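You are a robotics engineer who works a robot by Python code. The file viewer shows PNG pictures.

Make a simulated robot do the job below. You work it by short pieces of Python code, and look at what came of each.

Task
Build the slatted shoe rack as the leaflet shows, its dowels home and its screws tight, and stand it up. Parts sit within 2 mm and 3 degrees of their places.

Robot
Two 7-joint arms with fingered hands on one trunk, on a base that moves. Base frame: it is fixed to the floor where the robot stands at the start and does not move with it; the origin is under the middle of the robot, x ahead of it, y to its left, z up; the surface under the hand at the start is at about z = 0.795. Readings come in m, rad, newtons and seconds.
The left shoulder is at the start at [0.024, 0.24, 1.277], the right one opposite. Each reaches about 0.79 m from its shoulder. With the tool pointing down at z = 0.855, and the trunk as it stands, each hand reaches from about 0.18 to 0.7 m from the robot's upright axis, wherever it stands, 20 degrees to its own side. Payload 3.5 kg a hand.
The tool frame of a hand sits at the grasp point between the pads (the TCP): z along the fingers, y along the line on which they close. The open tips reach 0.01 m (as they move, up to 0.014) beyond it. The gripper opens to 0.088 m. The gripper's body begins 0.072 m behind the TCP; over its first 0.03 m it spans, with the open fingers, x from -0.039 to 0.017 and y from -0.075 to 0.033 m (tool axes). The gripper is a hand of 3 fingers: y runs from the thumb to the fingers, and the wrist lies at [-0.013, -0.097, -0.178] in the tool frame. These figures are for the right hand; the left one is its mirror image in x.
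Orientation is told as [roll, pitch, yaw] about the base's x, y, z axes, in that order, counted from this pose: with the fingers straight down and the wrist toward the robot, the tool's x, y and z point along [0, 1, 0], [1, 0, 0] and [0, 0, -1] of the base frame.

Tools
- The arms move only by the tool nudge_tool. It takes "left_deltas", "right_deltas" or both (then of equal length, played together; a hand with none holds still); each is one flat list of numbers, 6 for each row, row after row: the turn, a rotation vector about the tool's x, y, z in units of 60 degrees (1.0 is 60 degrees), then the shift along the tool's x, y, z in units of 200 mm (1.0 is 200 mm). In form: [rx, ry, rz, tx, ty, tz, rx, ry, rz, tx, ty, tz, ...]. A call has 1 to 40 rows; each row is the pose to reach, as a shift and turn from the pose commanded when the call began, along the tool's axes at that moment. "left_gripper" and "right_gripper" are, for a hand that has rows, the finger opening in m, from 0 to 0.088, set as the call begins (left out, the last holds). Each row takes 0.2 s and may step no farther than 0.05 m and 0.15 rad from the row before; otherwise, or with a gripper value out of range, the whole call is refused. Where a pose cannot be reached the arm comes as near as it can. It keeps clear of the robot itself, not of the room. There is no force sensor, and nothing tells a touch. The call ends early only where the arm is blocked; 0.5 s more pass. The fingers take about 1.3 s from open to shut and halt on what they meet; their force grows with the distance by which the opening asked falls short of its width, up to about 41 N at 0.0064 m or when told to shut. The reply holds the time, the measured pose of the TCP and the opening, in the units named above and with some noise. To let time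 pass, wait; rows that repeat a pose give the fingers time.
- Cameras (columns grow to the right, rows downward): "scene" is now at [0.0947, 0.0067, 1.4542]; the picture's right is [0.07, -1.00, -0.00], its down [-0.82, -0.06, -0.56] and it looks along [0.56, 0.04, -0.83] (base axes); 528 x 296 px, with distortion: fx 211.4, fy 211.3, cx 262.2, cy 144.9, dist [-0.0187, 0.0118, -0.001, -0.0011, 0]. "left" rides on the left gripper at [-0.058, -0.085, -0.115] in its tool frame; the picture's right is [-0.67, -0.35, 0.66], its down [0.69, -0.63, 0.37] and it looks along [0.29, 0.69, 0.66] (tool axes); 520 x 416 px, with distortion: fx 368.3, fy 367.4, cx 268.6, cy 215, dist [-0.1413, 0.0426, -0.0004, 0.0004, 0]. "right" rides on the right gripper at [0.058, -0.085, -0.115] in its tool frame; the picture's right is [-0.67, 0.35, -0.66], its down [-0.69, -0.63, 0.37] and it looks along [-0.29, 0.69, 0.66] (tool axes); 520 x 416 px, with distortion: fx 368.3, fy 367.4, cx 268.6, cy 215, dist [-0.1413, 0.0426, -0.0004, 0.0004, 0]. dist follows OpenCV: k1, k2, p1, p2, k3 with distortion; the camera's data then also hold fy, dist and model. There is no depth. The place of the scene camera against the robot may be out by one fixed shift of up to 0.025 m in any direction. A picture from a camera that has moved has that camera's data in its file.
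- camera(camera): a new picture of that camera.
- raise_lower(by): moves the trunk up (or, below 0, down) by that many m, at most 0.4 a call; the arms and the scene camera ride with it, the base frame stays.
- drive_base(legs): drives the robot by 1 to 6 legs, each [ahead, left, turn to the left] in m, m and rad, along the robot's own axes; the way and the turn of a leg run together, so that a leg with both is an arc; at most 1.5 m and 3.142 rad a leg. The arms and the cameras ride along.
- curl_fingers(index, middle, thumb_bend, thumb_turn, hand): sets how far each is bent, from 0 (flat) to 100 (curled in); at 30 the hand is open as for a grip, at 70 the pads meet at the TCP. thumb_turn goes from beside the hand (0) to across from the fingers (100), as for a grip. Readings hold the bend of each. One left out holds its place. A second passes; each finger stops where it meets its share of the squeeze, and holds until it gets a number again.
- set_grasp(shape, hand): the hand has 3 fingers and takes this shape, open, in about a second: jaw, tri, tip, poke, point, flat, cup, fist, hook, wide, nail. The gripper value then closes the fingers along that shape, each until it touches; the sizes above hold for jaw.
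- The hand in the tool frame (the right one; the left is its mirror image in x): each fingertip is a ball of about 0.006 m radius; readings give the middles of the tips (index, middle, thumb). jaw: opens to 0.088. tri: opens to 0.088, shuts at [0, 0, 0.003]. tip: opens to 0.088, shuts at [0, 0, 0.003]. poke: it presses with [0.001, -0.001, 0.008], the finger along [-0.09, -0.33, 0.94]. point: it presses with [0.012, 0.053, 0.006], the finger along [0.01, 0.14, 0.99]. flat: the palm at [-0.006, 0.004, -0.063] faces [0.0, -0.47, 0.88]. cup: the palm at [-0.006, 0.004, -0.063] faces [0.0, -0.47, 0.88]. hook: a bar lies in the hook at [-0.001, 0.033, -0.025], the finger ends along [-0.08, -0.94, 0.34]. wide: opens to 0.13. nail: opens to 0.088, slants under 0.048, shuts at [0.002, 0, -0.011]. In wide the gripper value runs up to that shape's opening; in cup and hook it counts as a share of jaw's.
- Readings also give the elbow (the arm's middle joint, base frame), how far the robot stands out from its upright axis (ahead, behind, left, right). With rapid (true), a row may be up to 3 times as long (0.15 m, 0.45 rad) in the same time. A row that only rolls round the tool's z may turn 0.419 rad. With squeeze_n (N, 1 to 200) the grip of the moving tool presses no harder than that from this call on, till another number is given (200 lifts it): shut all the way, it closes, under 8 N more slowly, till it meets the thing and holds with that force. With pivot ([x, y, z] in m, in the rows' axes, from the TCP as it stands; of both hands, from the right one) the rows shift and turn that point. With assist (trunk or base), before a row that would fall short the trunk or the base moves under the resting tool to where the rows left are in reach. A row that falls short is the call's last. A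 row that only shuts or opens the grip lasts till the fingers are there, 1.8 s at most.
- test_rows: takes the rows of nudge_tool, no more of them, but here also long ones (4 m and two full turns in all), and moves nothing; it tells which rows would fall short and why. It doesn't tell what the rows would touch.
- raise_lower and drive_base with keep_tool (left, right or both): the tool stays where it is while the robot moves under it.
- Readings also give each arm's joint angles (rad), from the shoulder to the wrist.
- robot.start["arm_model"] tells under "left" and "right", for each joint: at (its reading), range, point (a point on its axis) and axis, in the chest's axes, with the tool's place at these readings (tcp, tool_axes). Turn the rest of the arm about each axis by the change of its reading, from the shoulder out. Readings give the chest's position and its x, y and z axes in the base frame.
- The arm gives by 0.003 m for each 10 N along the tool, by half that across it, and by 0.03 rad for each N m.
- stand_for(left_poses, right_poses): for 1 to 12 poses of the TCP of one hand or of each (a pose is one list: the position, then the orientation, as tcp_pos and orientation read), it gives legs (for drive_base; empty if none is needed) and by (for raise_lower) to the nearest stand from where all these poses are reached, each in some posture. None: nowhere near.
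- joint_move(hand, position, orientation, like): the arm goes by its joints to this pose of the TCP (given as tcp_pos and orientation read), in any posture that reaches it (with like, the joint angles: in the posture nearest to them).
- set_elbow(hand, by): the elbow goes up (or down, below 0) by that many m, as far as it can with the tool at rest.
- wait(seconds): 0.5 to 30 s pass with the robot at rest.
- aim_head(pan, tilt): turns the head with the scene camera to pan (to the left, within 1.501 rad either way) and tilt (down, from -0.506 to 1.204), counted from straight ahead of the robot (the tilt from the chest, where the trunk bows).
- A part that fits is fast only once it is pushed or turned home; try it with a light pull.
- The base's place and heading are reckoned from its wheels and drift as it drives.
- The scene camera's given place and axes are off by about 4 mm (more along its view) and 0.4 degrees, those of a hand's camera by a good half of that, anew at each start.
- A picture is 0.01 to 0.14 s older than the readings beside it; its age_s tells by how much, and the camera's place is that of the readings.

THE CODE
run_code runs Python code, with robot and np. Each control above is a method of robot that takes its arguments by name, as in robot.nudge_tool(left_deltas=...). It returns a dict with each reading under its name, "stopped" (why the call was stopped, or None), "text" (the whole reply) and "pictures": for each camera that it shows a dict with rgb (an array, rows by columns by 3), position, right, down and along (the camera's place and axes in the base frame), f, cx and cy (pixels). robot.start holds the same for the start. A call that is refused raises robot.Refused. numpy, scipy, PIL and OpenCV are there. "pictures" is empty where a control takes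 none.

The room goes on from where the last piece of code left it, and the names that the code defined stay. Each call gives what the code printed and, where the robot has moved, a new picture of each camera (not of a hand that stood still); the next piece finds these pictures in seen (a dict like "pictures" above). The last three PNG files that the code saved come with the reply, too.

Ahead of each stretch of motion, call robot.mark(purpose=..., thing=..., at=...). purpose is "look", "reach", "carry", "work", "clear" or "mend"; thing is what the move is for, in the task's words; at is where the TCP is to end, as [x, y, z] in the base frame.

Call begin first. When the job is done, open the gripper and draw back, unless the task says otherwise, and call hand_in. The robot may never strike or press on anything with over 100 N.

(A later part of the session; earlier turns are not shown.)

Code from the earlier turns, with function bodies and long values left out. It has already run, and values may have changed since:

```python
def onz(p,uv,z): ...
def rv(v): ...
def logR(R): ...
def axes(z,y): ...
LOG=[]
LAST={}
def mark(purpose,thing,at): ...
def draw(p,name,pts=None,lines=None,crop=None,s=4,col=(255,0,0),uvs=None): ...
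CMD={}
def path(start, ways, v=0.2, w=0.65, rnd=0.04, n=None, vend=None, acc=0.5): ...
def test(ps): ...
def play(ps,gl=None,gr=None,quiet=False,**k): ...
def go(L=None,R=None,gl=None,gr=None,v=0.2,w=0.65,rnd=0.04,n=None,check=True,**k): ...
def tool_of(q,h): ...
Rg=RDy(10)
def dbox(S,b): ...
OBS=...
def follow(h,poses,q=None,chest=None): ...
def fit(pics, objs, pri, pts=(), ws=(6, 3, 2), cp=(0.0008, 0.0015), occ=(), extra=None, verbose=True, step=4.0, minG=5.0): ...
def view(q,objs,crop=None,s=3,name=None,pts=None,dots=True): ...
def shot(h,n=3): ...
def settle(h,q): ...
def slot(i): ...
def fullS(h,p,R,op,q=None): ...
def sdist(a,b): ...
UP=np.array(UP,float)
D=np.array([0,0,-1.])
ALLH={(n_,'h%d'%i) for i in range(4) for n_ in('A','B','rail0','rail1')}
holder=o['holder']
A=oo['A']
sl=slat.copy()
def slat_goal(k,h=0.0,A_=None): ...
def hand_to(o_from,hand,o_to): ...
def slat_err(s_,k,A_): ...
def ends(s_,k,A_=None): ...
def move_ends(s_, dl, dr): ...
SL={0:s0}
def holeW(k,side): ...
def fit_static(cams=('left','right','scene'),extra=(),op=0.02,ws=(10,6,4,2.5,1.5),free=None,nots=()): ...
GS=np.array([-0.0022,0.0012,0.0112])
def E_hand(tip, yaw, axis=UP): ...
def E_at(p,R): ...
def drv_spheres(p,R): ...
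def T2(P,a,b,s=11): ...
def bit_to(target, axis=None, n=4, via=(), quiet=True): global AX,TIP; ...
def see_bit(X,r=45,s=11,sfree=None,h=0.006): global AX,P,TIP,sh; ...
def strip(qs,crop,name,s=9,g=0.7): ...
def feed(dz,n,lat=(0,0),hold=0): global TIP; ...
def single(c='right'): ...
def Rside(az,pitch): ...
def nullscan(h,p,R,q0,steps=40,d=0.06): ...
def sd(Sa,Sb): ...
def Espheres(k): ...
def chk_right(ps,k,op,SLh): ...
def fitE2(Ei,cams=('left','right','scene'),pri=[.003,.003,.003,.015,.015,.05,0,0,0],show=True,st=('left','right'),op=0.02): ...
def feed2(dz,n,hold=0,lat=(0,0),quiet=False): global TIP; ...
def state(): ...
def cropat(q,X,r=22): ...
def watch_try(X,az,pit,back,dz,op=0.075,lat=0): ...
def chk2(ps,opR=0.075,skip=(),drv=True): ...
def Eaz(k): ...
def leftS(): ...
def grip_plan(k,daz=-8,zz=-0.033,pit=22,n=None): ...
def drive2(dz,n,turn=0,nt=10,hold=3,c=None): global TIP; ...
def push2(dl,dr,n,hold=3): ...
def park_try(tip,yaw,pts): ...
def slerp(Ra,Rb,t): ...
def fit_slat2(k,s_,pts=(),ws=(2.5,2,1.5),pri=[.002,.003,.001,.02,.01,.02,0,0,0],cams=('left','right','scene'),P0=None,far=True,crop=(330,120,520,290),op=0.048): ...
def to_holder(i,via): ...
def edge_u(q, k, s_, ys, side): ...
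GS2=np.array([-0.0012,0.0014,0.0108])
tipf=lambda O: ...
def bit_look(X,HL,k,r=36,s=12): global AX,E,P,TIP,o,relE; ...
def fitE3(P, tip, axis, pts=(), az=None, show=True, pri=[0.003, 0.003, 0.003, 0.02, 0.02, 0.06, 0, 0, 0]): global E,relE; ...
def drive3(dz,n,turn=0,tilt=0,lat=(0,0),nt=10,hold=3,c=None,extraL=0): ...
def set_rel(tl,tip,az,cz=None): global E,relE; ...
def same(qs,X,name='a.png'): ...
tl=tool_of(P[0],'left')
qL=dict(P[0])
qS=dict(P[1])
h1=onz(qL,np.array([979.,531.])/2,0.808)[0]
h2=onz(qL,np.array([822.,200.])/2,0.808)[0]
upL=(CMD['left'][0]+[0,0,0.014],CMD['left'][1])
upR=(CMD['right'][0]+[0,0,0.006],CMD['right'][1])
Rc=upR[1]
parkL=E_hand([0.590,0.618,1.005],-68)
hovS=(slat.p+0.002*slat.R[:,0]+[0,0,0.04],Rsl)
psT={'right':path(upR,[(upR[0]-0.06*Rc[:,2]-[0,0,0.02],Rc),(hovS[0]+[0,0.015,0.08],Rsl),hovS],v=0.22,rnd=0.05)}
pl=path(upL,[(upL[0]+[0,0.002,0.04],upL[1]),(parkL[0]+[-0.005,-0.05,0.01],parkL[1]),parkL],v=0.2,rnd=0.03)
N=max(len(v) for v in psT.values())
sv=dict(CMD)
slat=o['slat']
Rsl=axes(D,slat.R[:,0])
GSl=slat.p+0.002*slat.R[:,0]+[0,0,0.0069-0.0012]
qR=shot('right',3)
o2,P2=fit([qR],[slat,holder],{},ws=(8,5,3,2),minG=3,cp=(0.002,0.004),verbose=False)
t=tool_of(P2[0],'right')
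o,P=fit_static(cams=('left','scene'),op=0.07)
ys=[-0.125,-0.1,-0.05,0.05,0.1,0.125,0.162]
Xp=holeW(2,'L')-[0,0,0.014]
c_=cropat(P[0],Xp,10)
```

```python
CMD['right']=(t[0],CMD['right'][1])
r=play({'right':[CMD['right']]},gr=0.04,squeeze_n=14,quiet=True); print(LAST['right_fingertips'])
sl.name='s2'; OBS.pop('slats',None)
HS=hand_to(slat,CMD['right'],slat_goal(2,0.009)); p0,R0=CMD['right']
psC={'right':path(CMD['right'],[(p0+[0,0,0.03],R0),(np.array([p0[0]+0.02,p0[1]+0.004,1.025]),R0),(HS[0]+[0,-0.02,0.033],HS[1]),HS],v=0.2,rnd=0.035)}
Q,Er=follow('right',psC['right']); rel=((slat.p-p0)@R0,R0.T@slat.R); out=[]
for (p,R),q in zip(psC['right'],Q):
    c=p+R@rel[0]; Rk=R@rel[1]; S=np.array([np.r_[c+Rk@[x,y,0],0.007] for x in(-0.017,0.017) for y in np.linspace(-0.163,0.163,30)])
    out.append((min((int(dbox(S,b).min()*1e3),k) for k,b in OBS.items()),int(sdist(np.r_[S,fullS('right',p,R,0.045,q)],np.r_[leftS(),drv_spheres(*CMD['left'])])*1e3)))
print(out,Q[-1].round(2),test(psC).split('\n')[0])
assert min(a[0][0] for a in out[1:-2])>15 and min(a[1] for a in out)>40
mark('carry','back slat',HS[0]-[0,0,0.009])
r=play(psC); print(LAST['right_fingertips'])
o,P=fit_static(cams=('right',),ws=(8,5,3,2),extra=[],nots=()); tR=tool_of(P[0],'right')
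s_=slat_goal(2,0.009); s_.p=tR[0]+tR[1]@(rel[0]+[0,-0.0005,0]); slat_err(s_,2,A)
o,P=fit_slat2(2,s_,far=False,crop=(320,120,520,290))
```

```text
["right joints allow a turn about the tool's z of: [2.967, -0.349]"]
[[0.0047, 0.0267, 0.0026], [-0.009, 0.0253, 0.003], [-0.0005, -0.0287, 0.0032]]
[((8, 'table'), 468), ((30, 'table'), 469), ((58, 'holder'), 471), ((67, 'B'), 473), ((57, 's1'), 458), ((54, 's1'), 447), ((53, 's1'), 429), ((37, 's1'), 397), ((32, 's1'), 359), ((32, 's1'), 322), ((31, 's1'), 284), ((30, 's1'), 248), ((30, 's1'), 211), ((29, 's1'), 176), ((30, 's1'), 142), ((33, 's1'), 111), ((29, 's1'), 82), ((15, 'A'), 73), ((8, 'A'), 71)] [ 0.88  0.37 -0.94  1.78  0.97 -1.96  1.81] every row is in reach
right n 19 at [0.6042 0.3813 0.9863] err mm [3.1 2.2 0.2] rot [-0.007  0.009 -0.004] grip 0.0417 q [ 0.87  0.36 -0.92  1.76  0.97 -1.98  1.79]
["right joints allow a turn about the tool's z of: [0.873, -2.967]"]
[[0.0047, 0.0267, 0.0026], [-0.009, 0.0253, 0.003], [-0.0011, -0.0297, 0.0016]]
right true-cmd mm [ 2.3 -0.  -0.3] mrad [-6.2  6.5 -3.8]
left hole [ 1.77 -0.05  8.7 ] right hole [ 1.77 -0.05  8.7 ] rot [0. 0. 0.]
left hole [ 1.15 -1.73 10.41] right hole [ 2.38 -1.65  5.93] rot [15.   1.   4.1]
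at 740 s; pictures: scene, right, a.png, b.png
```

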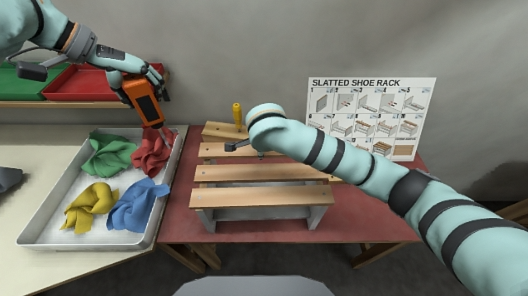

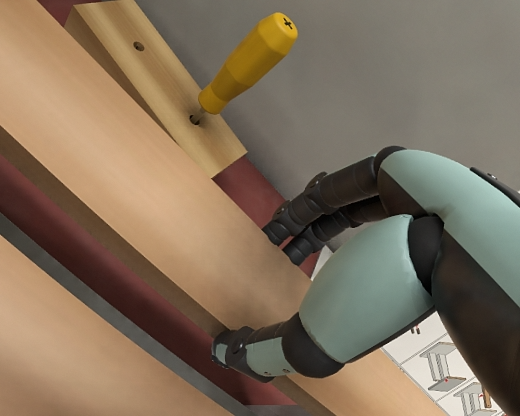

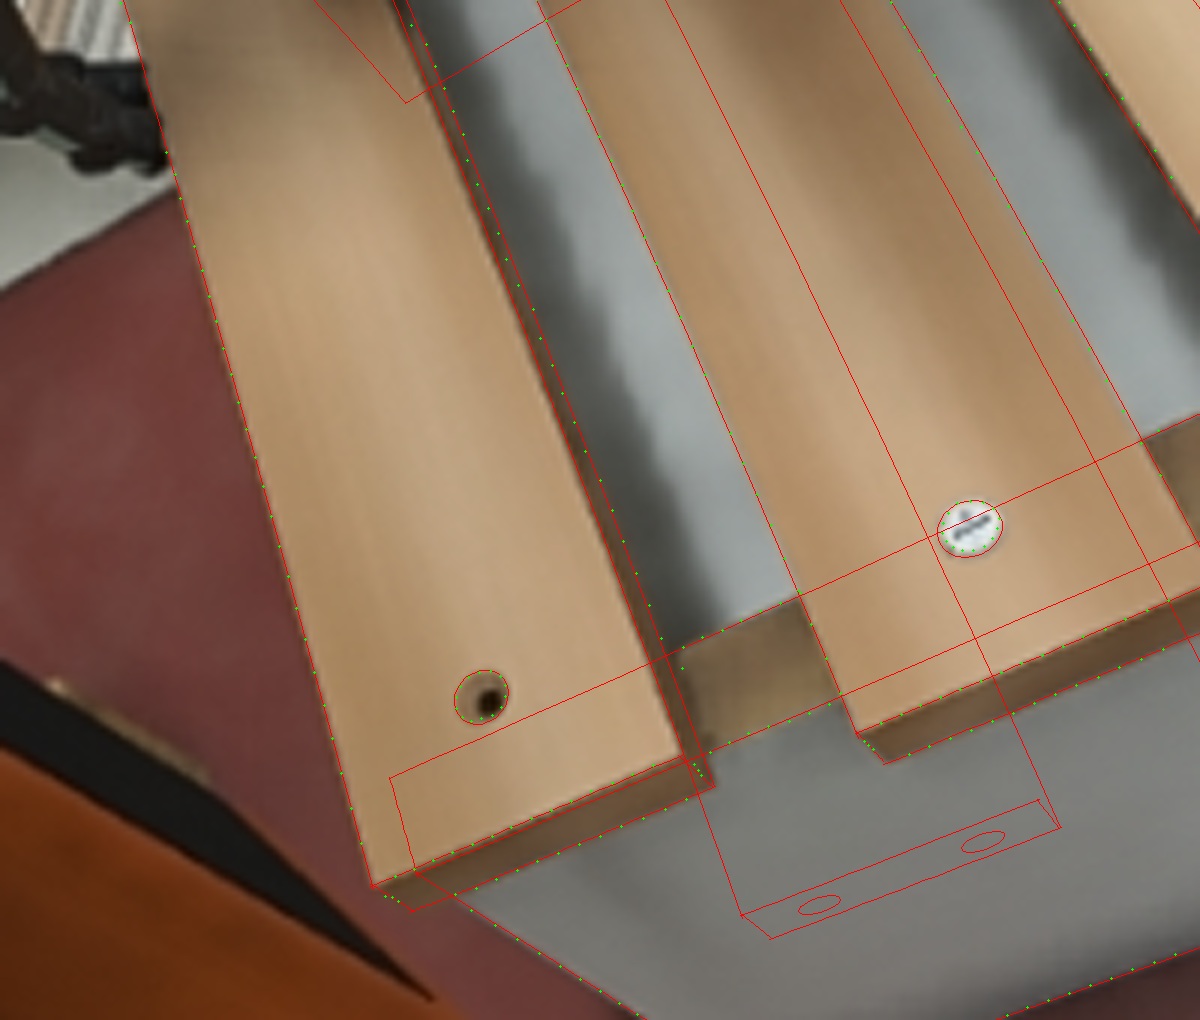

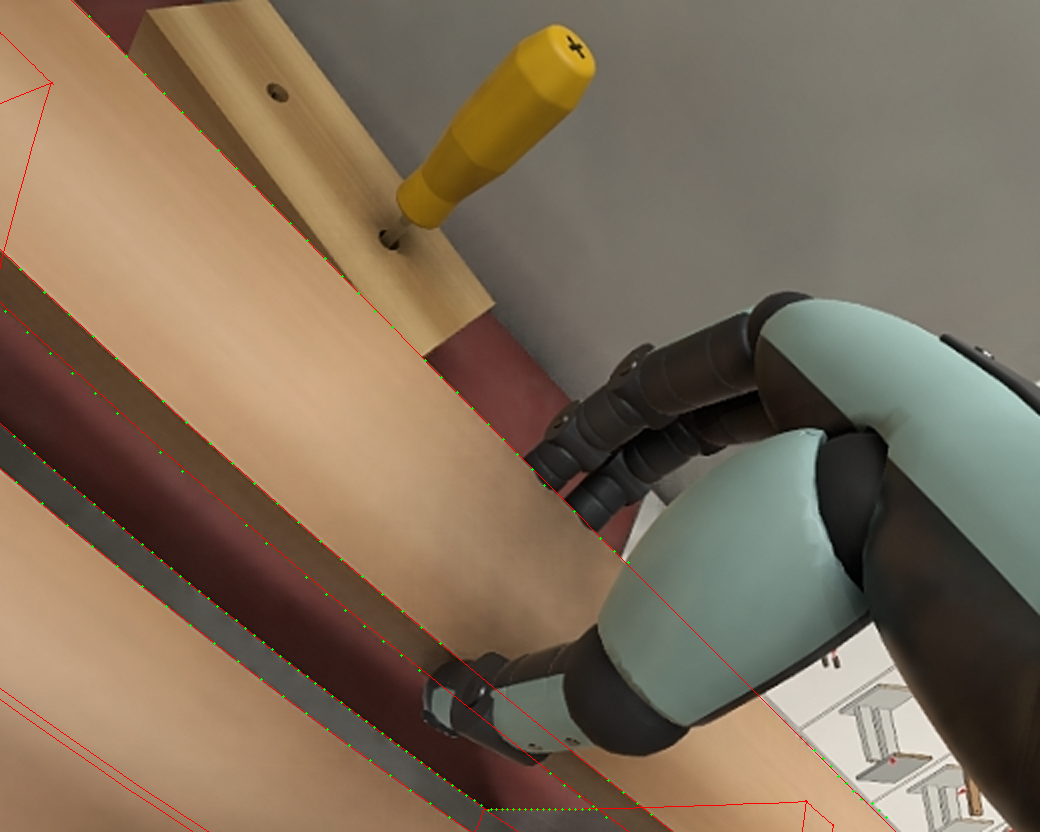

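```python
s_=o['s2']; settle('right',P[1]); p0,R0=CMD['right']; d=np.array([-0.0016,0.0019,-0.0042])
r=play({'right':path((p0,R0),[(p0+d,R0)],n=3)})
s_.p=s_.p+d; o,P=fit_slat2(2,s_,far=False,crop=(320,120,520,290))
```

```text
right true-cmd mm [-0.2  0.5  0.6] mrad [-6.3  6.7 -3.9]
right n 3 at [0.6028 0.3828 0.9808] err mm [ 1.1  1.3 -1.4] rot [-0.004  0.01  -0.003] grip 0.0414 q [ 0.87  0.35 -0.93  1.76  0.96 -1.96  1.79]
["right joints allow a turn about the tool's z of: [0.873, -2.793]"]
left hole [2.72 0.62 4.8 ] right hole [-0.73  0.57  1.41] rot [ 11.4  -0.9 -11.6]
at 742 s; pictures: scene, right, a.png, b.png
```

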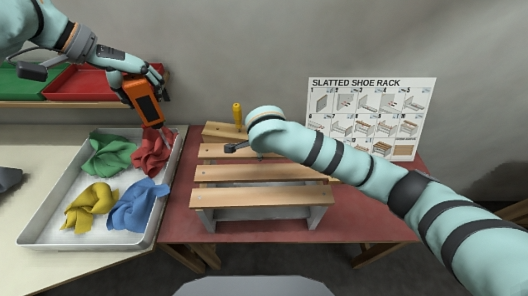

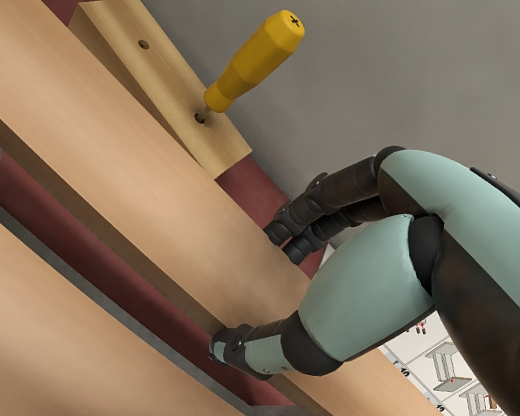

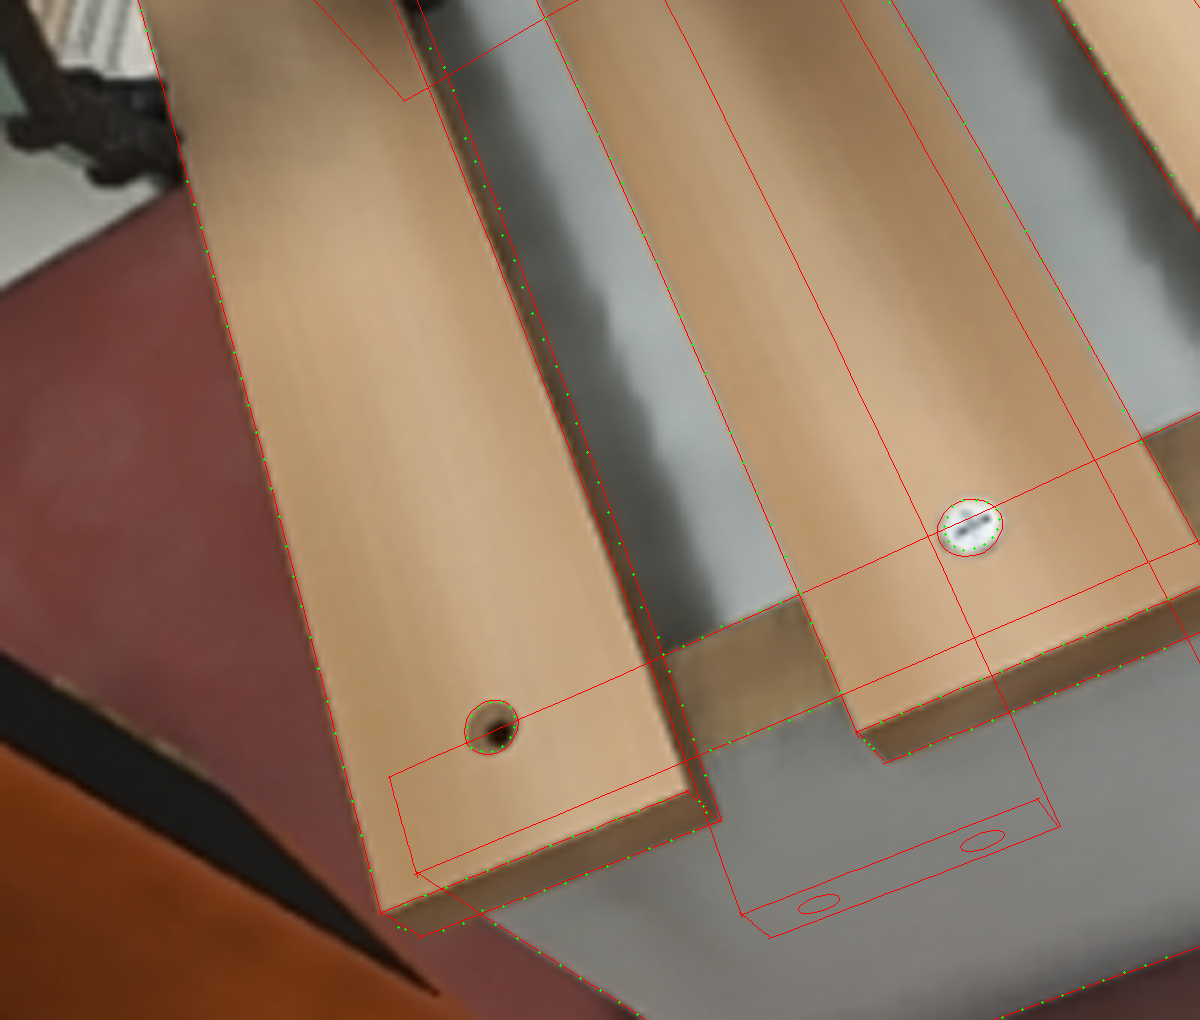

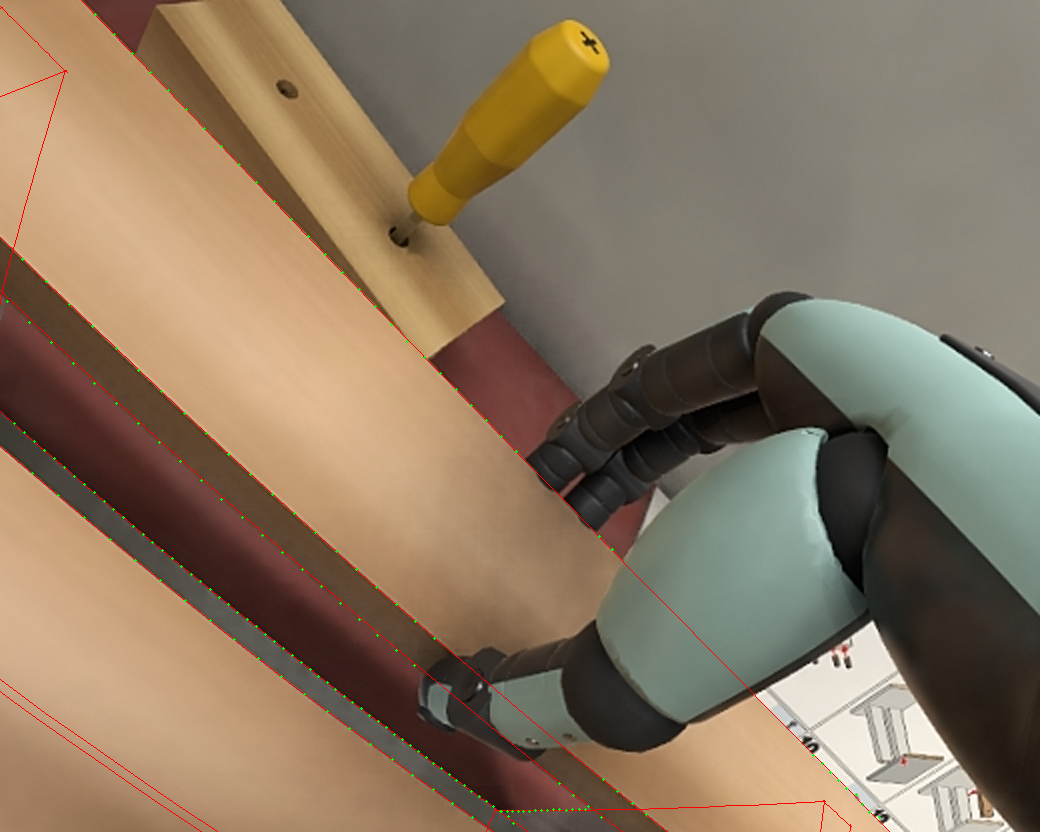

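```python
s_=o['s2']; settle('right',P[1]); el,er=ends(s_,2); tg=np.array([0.0004,0.0003,0])
H1=move_ends(s_,np.r_[(tg-el)[:2],-0.0008],np.r_[(tg-er)[:2],0.0]); 
r=play({'right':path(CMD['right'],[H1],n=4)})
s_=slat_goal(2,0.0025); s_.R=rv(np.array([0.009,0,0]))@s_.R; o,P=fit_slat2(2,s_,far=False,crop=(320,120,520,290))
```

```text
right true-cmd mm [ 0.8 -0.6 -0.8] mrad [-2.9  7.9 -0.9]
right n 4 at [0.6039 0.3836 0.9797] err mm [ 2.   3.  -1.3] rot [-0.002  0.009 -0.007] grip 0.0414 q [ 0.86  0.35 -0.93  1.76  0.96 -1.95  1.78]
["right joints allow a turn about the tool's z of: [0.873, -2.793]"]
left hole [-1.08  0.57  2.24] right hole [1.96 0.67 1.2 ] rot [ 3.5  1.  10.2]
at 743 s; pictures: scene, a.png, b.png
```

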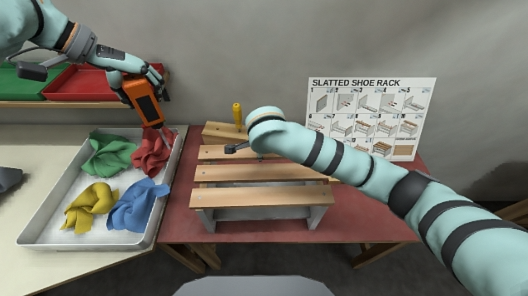

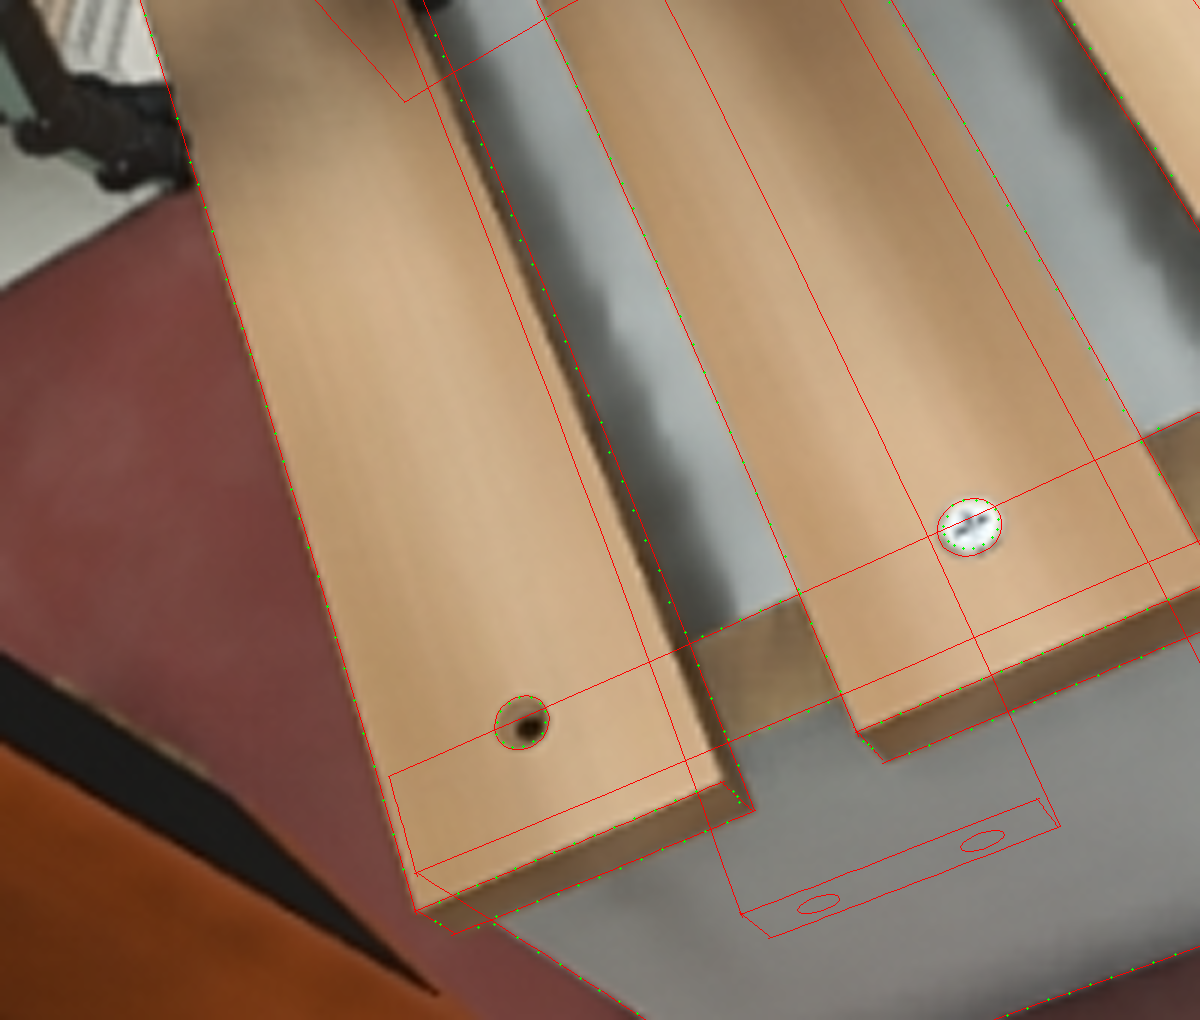

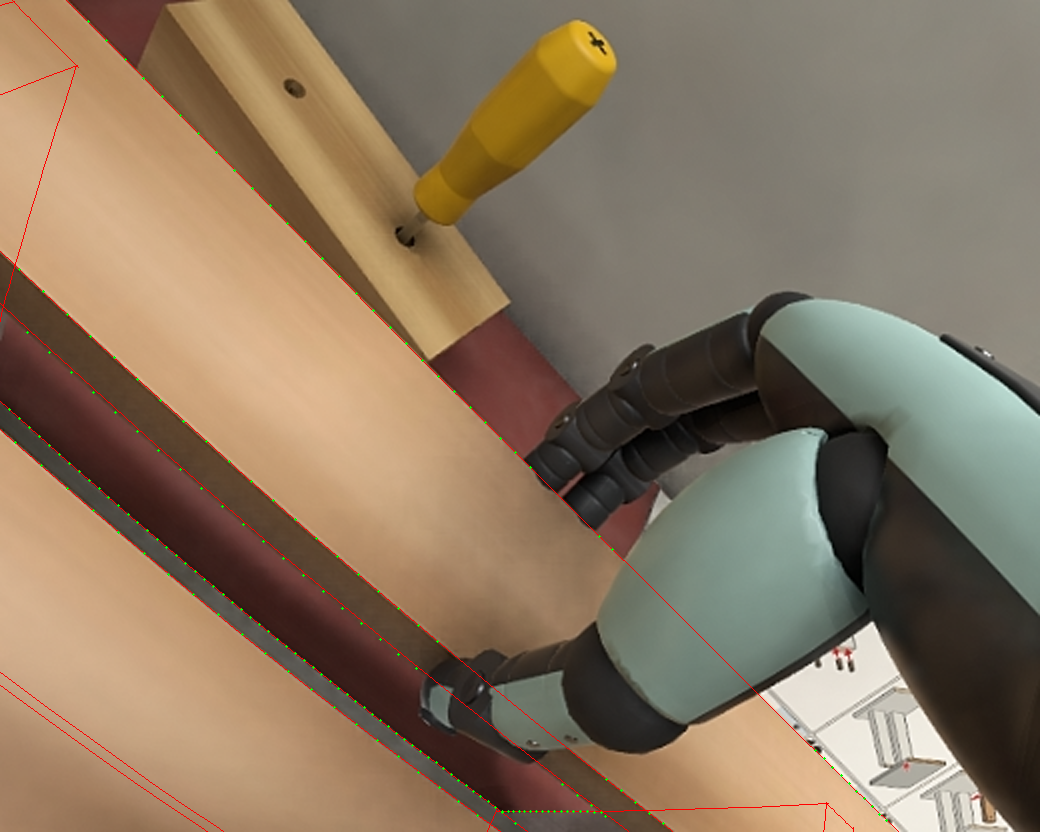

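```python
s_=o['s2']; settle('right',P[1]); el,er=ends(s_,2)
H1=move_ends(s_,np.array([0,-0.0002,-0.0021]),np.array([0,-0.0002,-0.0011]))
H2=move_ends(s_,np.array([0.0013,-0.0002,-0.0021]),np.array([-0.0014,-0.0002,-0.0011]))
r=play({'right':[H1,H1]+path(H1,[H2],n=3)})
s_=slat_goal(2,0.0005); o,P=fit_slat2(2,s_,far=False,crop=(320,120,520,290))
```

```text
right true-cmd mm [-0.1  0.8 -0.7] mrad [-3.5  8.9 -4.4]
right n 5 at [0.6025 0.3837 0.9801] err mm [0.7 2.5 1.5] rot [0.001 0.009 0.002] grip 0.0414 q [ 0.86  0.35 -0.94  1.76  0.95 -1.95  1.78]
["right joints allow a turn about the tool's z of: [0.873, -2.793]"]
left hole [-1.91  0.55  0.04] right hole [1.52 0.67 0.42] rot [-1.3  2.6 11.5]
at 744 s; pictures: scene, a.png, b.png
```

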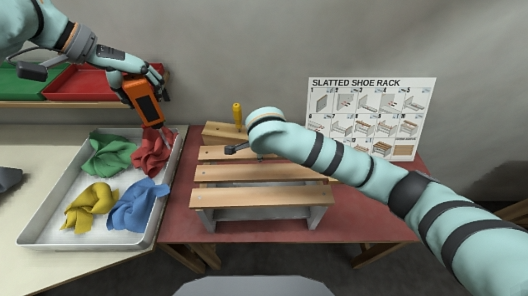

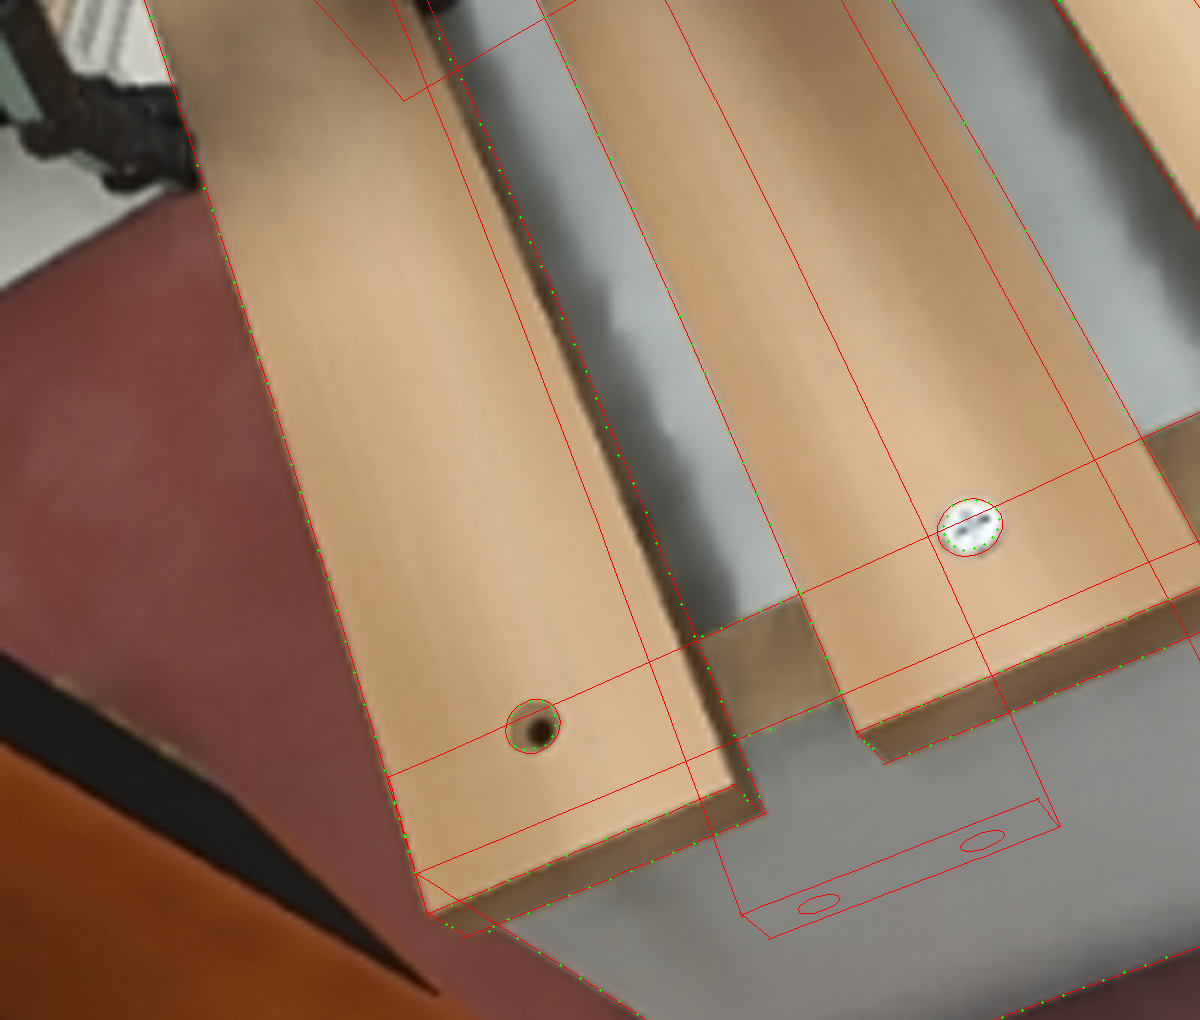

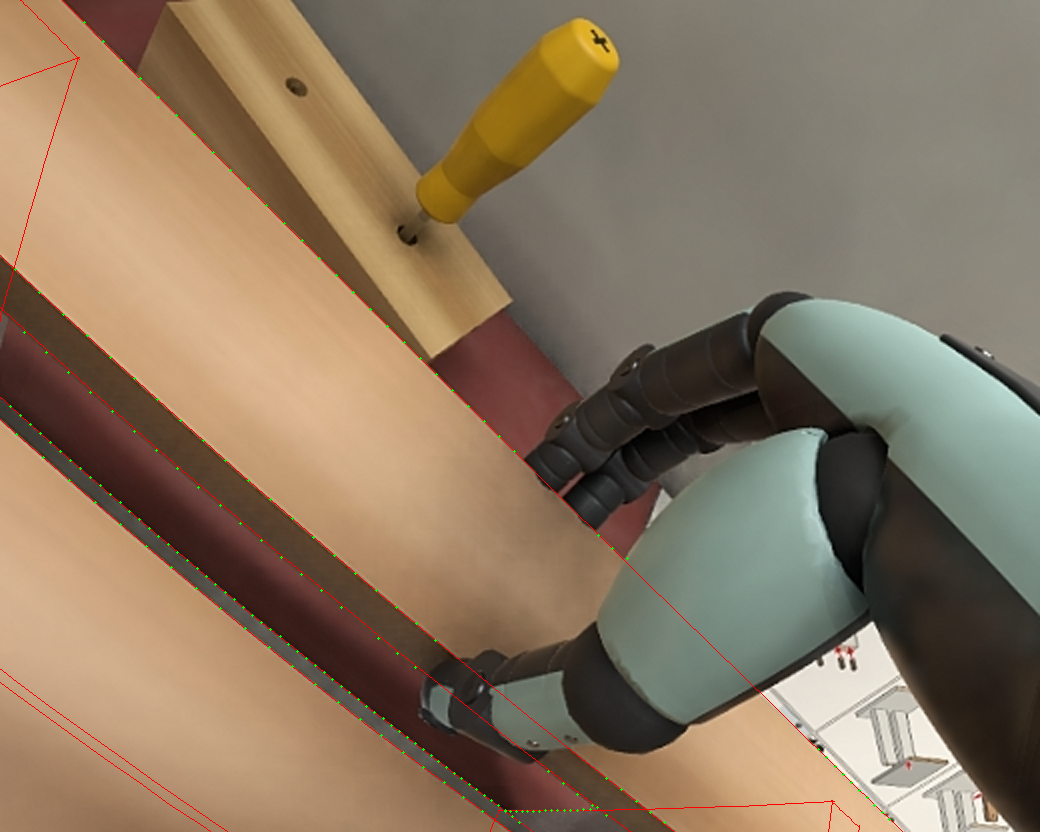

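```python
s_=o['s2']; settle('right',P[1])
H2=move_ends(s_,np.array([0.0024,-0.0002,0.0002]),np.array([-0.0012,-0.0002,0.0002]))
r=play({'right':path(CMD['right'],[H2],n=3)})
s_=slat_goal(2,0.0004); o,P=fit_slat2(2,s_,far=False,crop=(320,120,520,290))
```

```text
right true-cmd mm [-0.4 -0.3 -0.3] mrad [1.9 8.7 5. ]
right n 3 at [0.6022 0.3817 0.9805] err mm [0.1 1.2 1.9] rot [-0.001  0.012 -0.002] grip 0.0414 q [ 0.86  0.35 -0.93  1.75  0.96 -1.97  1.8 ]
["right joints allow a turn about the tool's z of: [0.873, -2.793]"]
left hole [ 0.04 -0.04  0.1 ] right hole [ 0.92 -0.01  0.93] rot [-2.8  1.2  3. ]
at 744 s; pictures: scene, a.png, b.png
```

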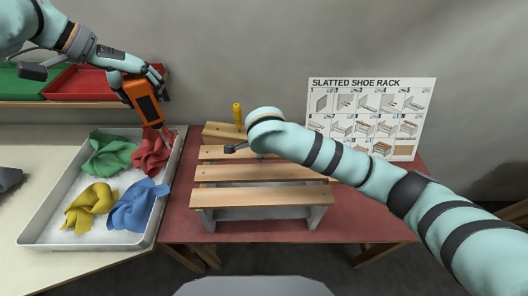

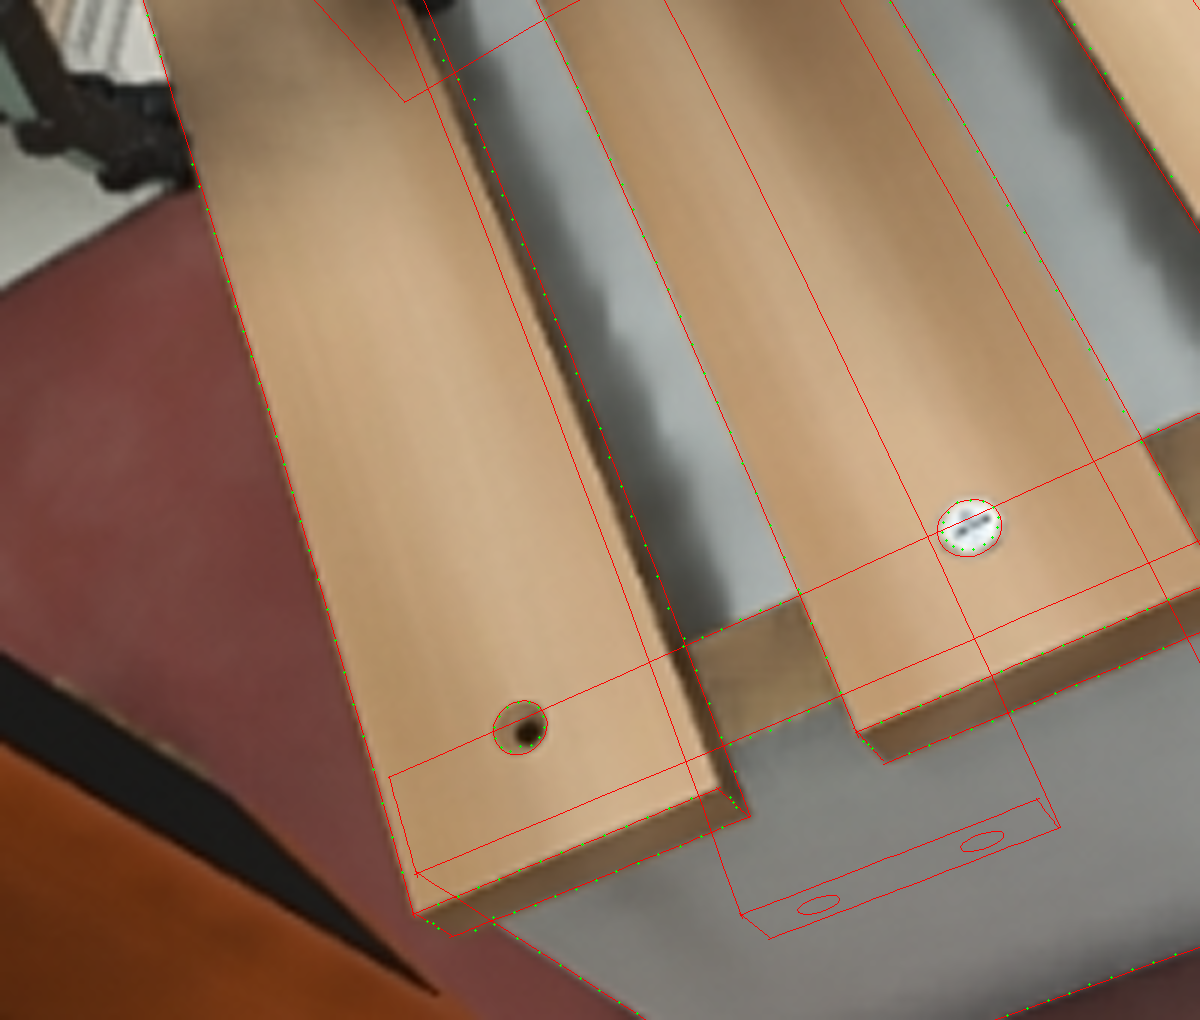

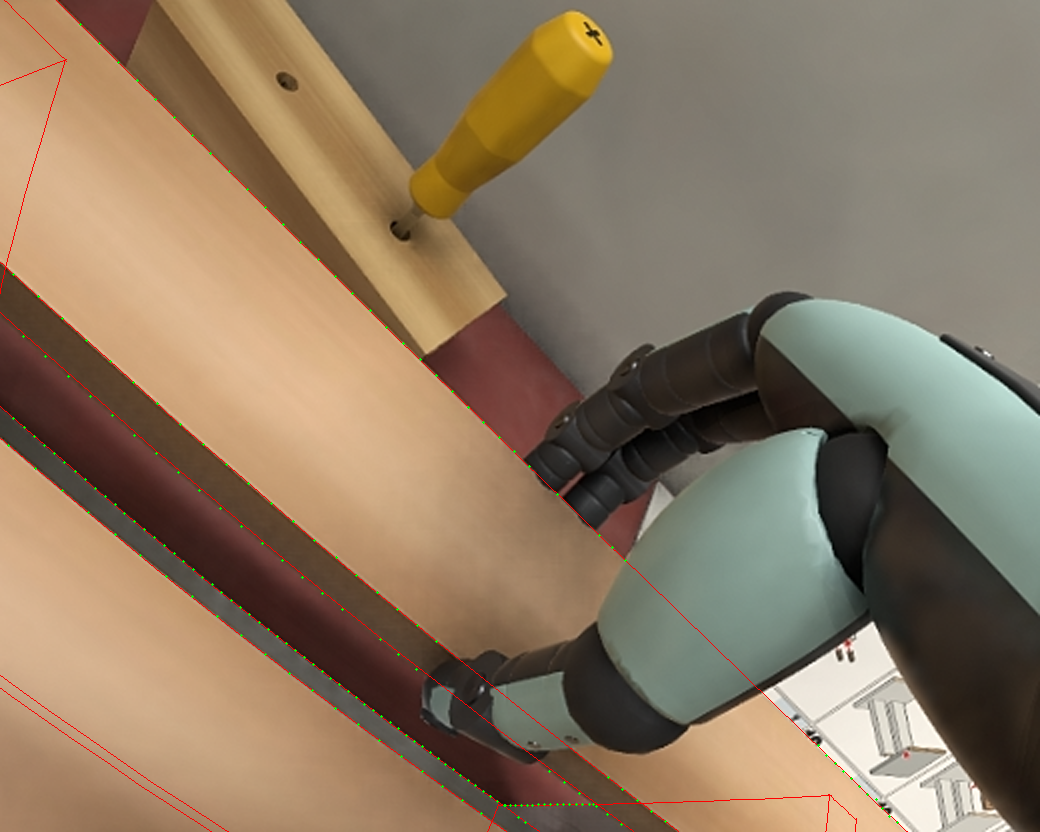

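```python
import inspect
state()
```

```text
left [0.5933 0.6203 1.1645] err [1.5 3.8 1.5] rot [-6.4 -3.7 -1.3] [[-4.9, 21.8, 3.9], [10.1, 19.5, 3.1], [-7.1, -26.9, 3.2]] [55.0, 57.0, 55.0, 96.0]
right [0.6022 0.3817 0.9805] err [0.1 1.2 1.9] rot [-0.7 12.4 -1.8] [[4.7, 26.7, 2.6], [-9.0, 25.3, 3.0], [0.0, -30.5, 2.5]] [52.0, 52.0, 50.0, 100.0]
t 744.5 None
at 744 s; pictures: none, as the robot has not moved
```

```python
p0,R0=CMD['right']
mark('clear','back slat',p0)
play({'right':[(p0-[0,0,0.0005],R0)]},gr=0.055)
o,P=fit_slat2(2,slat_goal(2,0.0003),pri=[.002,.003,.0002,.001,.003,.02,0,0,0],far=False,crop=(320,120,520,290),op=0.055)
print(edge_u(P[0],2,o['s2'],[0.13,0.10,0.06,-0.06,-0.10,-0.13],-1))
```

```text
right n 1 at [0.6025 0.3818 0.98  ] err mm [0.4 1.2 1.9] rot [-0.001  0.012 -0.002] grip 0.0567 q [ 0.86  0.35 -0.93  1.75  0.95 -1.96  1.8 ]
["right joints allow a turn about the tool's z of: [0.873, -2.793]"]
left hole [0.2  0.22 0.22] right hole [0.28 0.22 0.32] rot [-0.3 -2.7  0.3]
[0.38, 0.38, 0.42, -3.87, 0.7, 2.51]
at 746 s; pictures: scene, right, a.png, b.png
```

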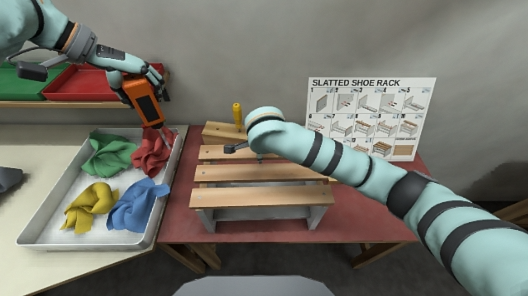

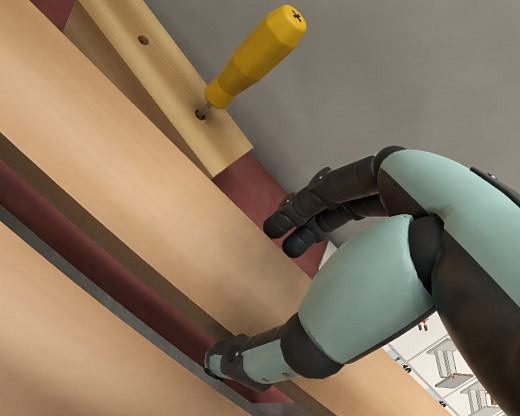

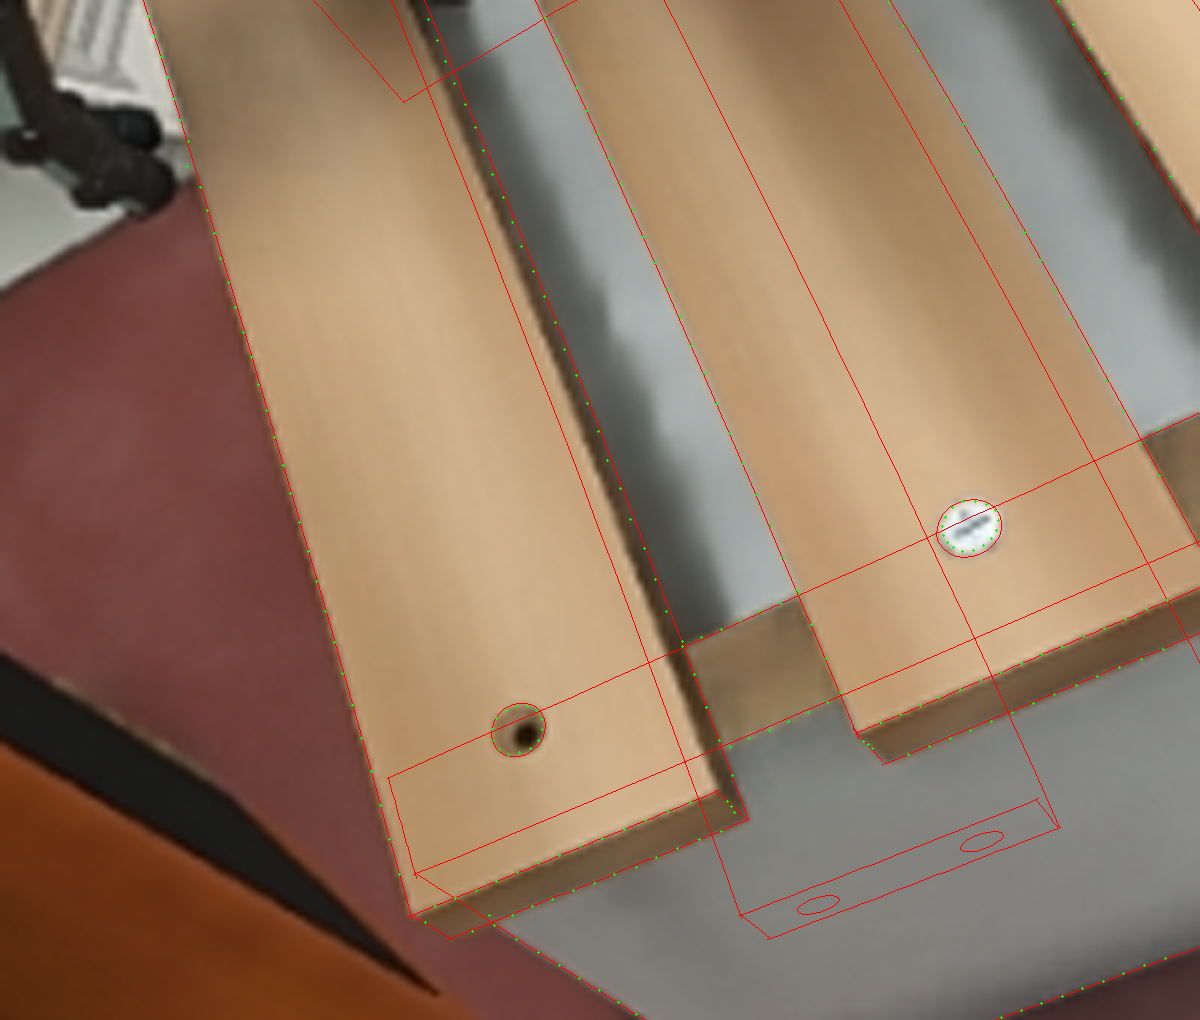

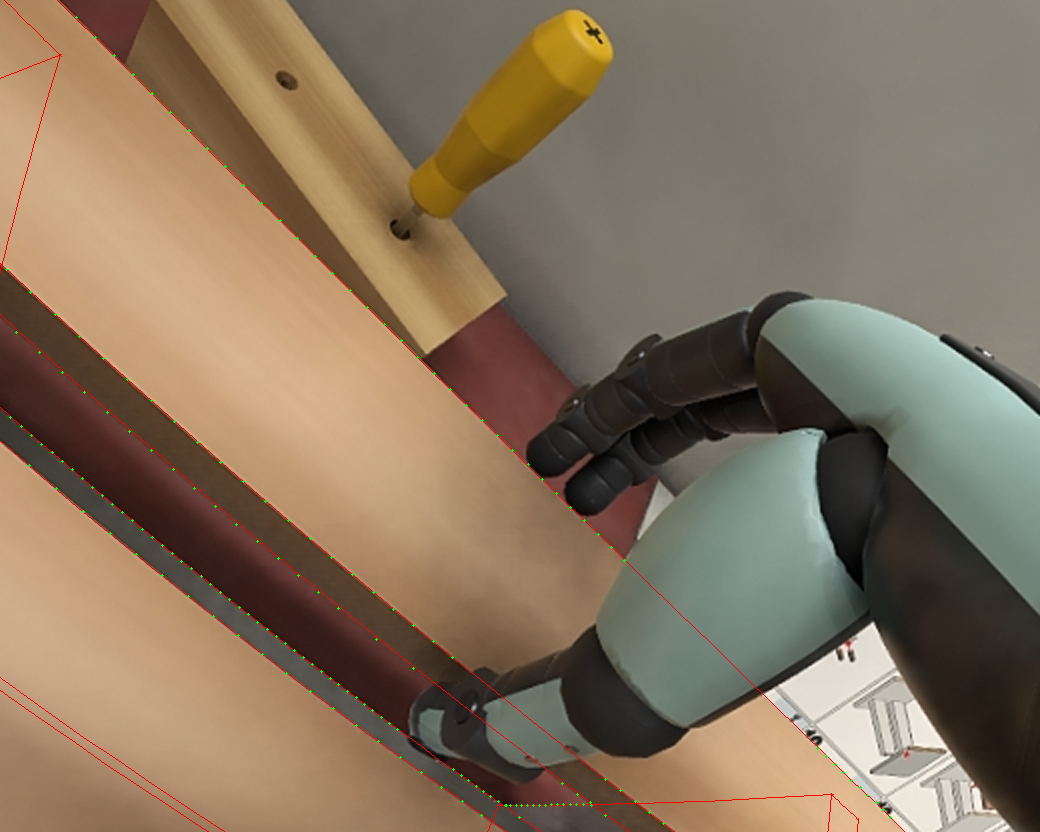

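```python
SL[2]=o['s2']; OBS['s2']=o['s2']
a=settle('right',P[1])
print(CMD['right'][0], (np.array(LAST['right_fingertips'])*1e3).round(1))
tips=[a[0]+a[1]@np.array(t) for t in LAST['right_fingertips']]
print([((t-SL[2].p)@SL[2].R*1e3).round(1) for t in tips])
print(GS,GS2,Rg, slot(12),slot(13))
print([ (k,v) for k,v in enumerate(LOG[-12:])] if False else len(LOG))
```

```text
right true-cmd mm [ 0.4 -0.8 -0.2] mrad [ 1.6 11.1 -0.2]
[0.6025 0.3797 0.9779] [[  5.2  33.3   1.6]
 [ -9.5  33.2   3.7]
 [  0.7 -34.5   2.2]]
[array([36.5,  6.2,  3.4]), array([36.2, -8.5,  1.3]), array([-31.4,   2.4,   3.7])]
[-0.0022  0.0012  0.0112] [-0.0012  0.0014  0.0108] [[-0.1736  0.9848  0.    ]
 [ 0.9848  0.1736  0.    ]
 [ 0.      0.     -1.    ]] [ 0.6433 -0.0163  0.8215] [ 0.645  -0.0462  0.8215]
337
at 746 s; pictures: none, as the robot has not moved
```

```python
p0,R0=CMD['right']
mark('clear','back slat',p0+[0,0,0.028])
play({'right':[(p0+[-0.0008,0,0.004],R0),(p0+[-0.0012,0,0.014],R0),(p0+[-0.0012,0,0.03],R0)]})
p1,R1=CMD['right']
ps,Gs=to_holder(12,[(p1+[-0.005,-0.03,0.045],R1),(np.array([0.60,0.14,1.04]),slerp(R1,Rg,0.7))])
```

```text
right n 3 at [0.6008 0.3831 1.0099] err mm [-0.5  3.4  2. ] rot [-0.001  0.012 -0.002] grip 0.0561 q [ 0.89  0.34 -0.87  1.79  1.04 -2.09  1.83]
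["right joints allow a turn about the tool's z of: [0.698, -3.142]"]
slot [ 0.6433 -0.0163  0.8215] [ 0.6411 -0.0151  0.8327]
Traceback (most recent call last):
  File "code388", line 7, in to_holder
    checkplan(ps,op={'left':0.04,'right':0.02}); return ps,Gs
    ~~~~~~~~~^^^^^^^^^^^^^^^^^^^^^^^^^^^^^^^^^^
  File "code40", line 8, in checkplan
    out[h].append(clear(h,q[h],skip=skip,open_=op[h],other=arm_spheres(o,q[o],chest,open_=op[o]),chest=chest))
                  ~~~~~^^^^^^^^^^^^^^^^^^^^^^^^^^^^^^^^^^^^^^^^^^^^^^^^^^^^^^^^^^^^^^^^^^^^^^^^^^^^^^^^^^^^^^
  File "code31", line 20, in clear
    S=arm_spheres(h,q,chest,open_); out={k:dbox(S,b).min() for k,b in OBS.items() if k not in skip}
                                           ~~~~^^^^^
  File "code31", line 13, in dbox
    q=np.abs((S[:,:3]-b[0])@b[2])-b[1]; return np.linalg.norm(np.maximum(q,0),axis=1)+np.minimum(q.max(1),0)-S[:,3]
                      ~^^^
TypeError: 'Obj' object is not subscriptable
at 747 s; pictures: scene, right
```

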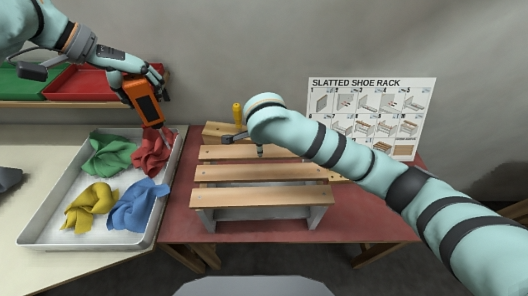

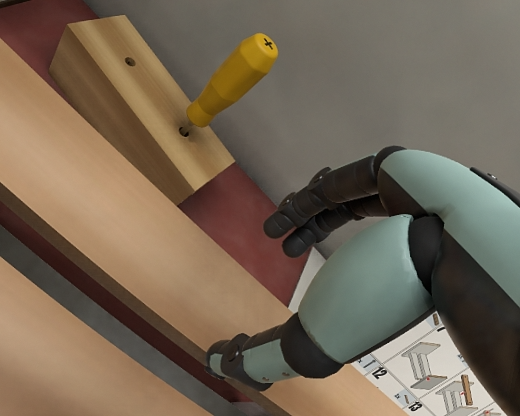

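```python
print(OBS.keys()); print(OBS.get('s1'))
print(SL[2].p,SL[2].R)
OBS['s2']=(SL[2].p.copy(),OBS['s1'][1],SL[2].R.copy()) if 's1' in OBS else None
print(OBS['s2'])
ps,Gs=to_holder(12,[(p1+[-0.005,-0.03,0.045],R1),(np.array([0.60,0.14,1.04]),slerp(R1,Rg,0.7))])
```

```text
dict_keys(['table', 'table2', 'tray', 'A', 'B', 'block', 'Y', 'holder', 'leaflet', 'wall', 'rail0', 'rail1', 'shelf', 'trunk', 'cloth', 's0', 's1', 's2'])
(array([0.5314, 0.3765, 0.9725]), array([0.024 , 0.1702, 0.0069]), array([[ 0.9998, -0.0219, -0.0035],
       [ 0.0219,  0.9998, -0.0013],
       [ 0.0035,  0.0012,  1.    ]]))
[0.5994 0.3783 0.9724] [[ 0.9996 -0.0283 -0.004 ]
 [ 0.0283  0.9996 -0.0013]
 [ 0.004   0.0012  1.    ]]
(array([0.5994, 0.3783, 0.9724]), array([0.024 , 0.1702, 0.0069]), array([[ 0.9996, -0.0283, -0.004 ],
       [ 0.0283,  0.9996, -0.0013],
       [ 0.004 ,  0.0012,  1.    ]]))
slot [ 0.6433 -0.0163  0.8215] [ 0.6411 -0.0151  0.8327]
right ik err 0.0002 max dq [0.08 0.12 0.08 0.14 0.08 0.14 0.18] end [ 0.35  0.85 -0.38  1.3   1.19 -0.89  0.17] [(25, 's2'), (45, 's2'), (62, 's2'), (60, 's2'), (57, 's2'), (55, 's2'), (62, 's2'), (79, 's2'), (98, 'tr'), (99, 'tr'), (99, 'tr'), (72, 'ho'), (38, 'ho'), (15, 'ho'), (7, 'ho')]
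every row is in reach
at 747 s; pictures: scene
```

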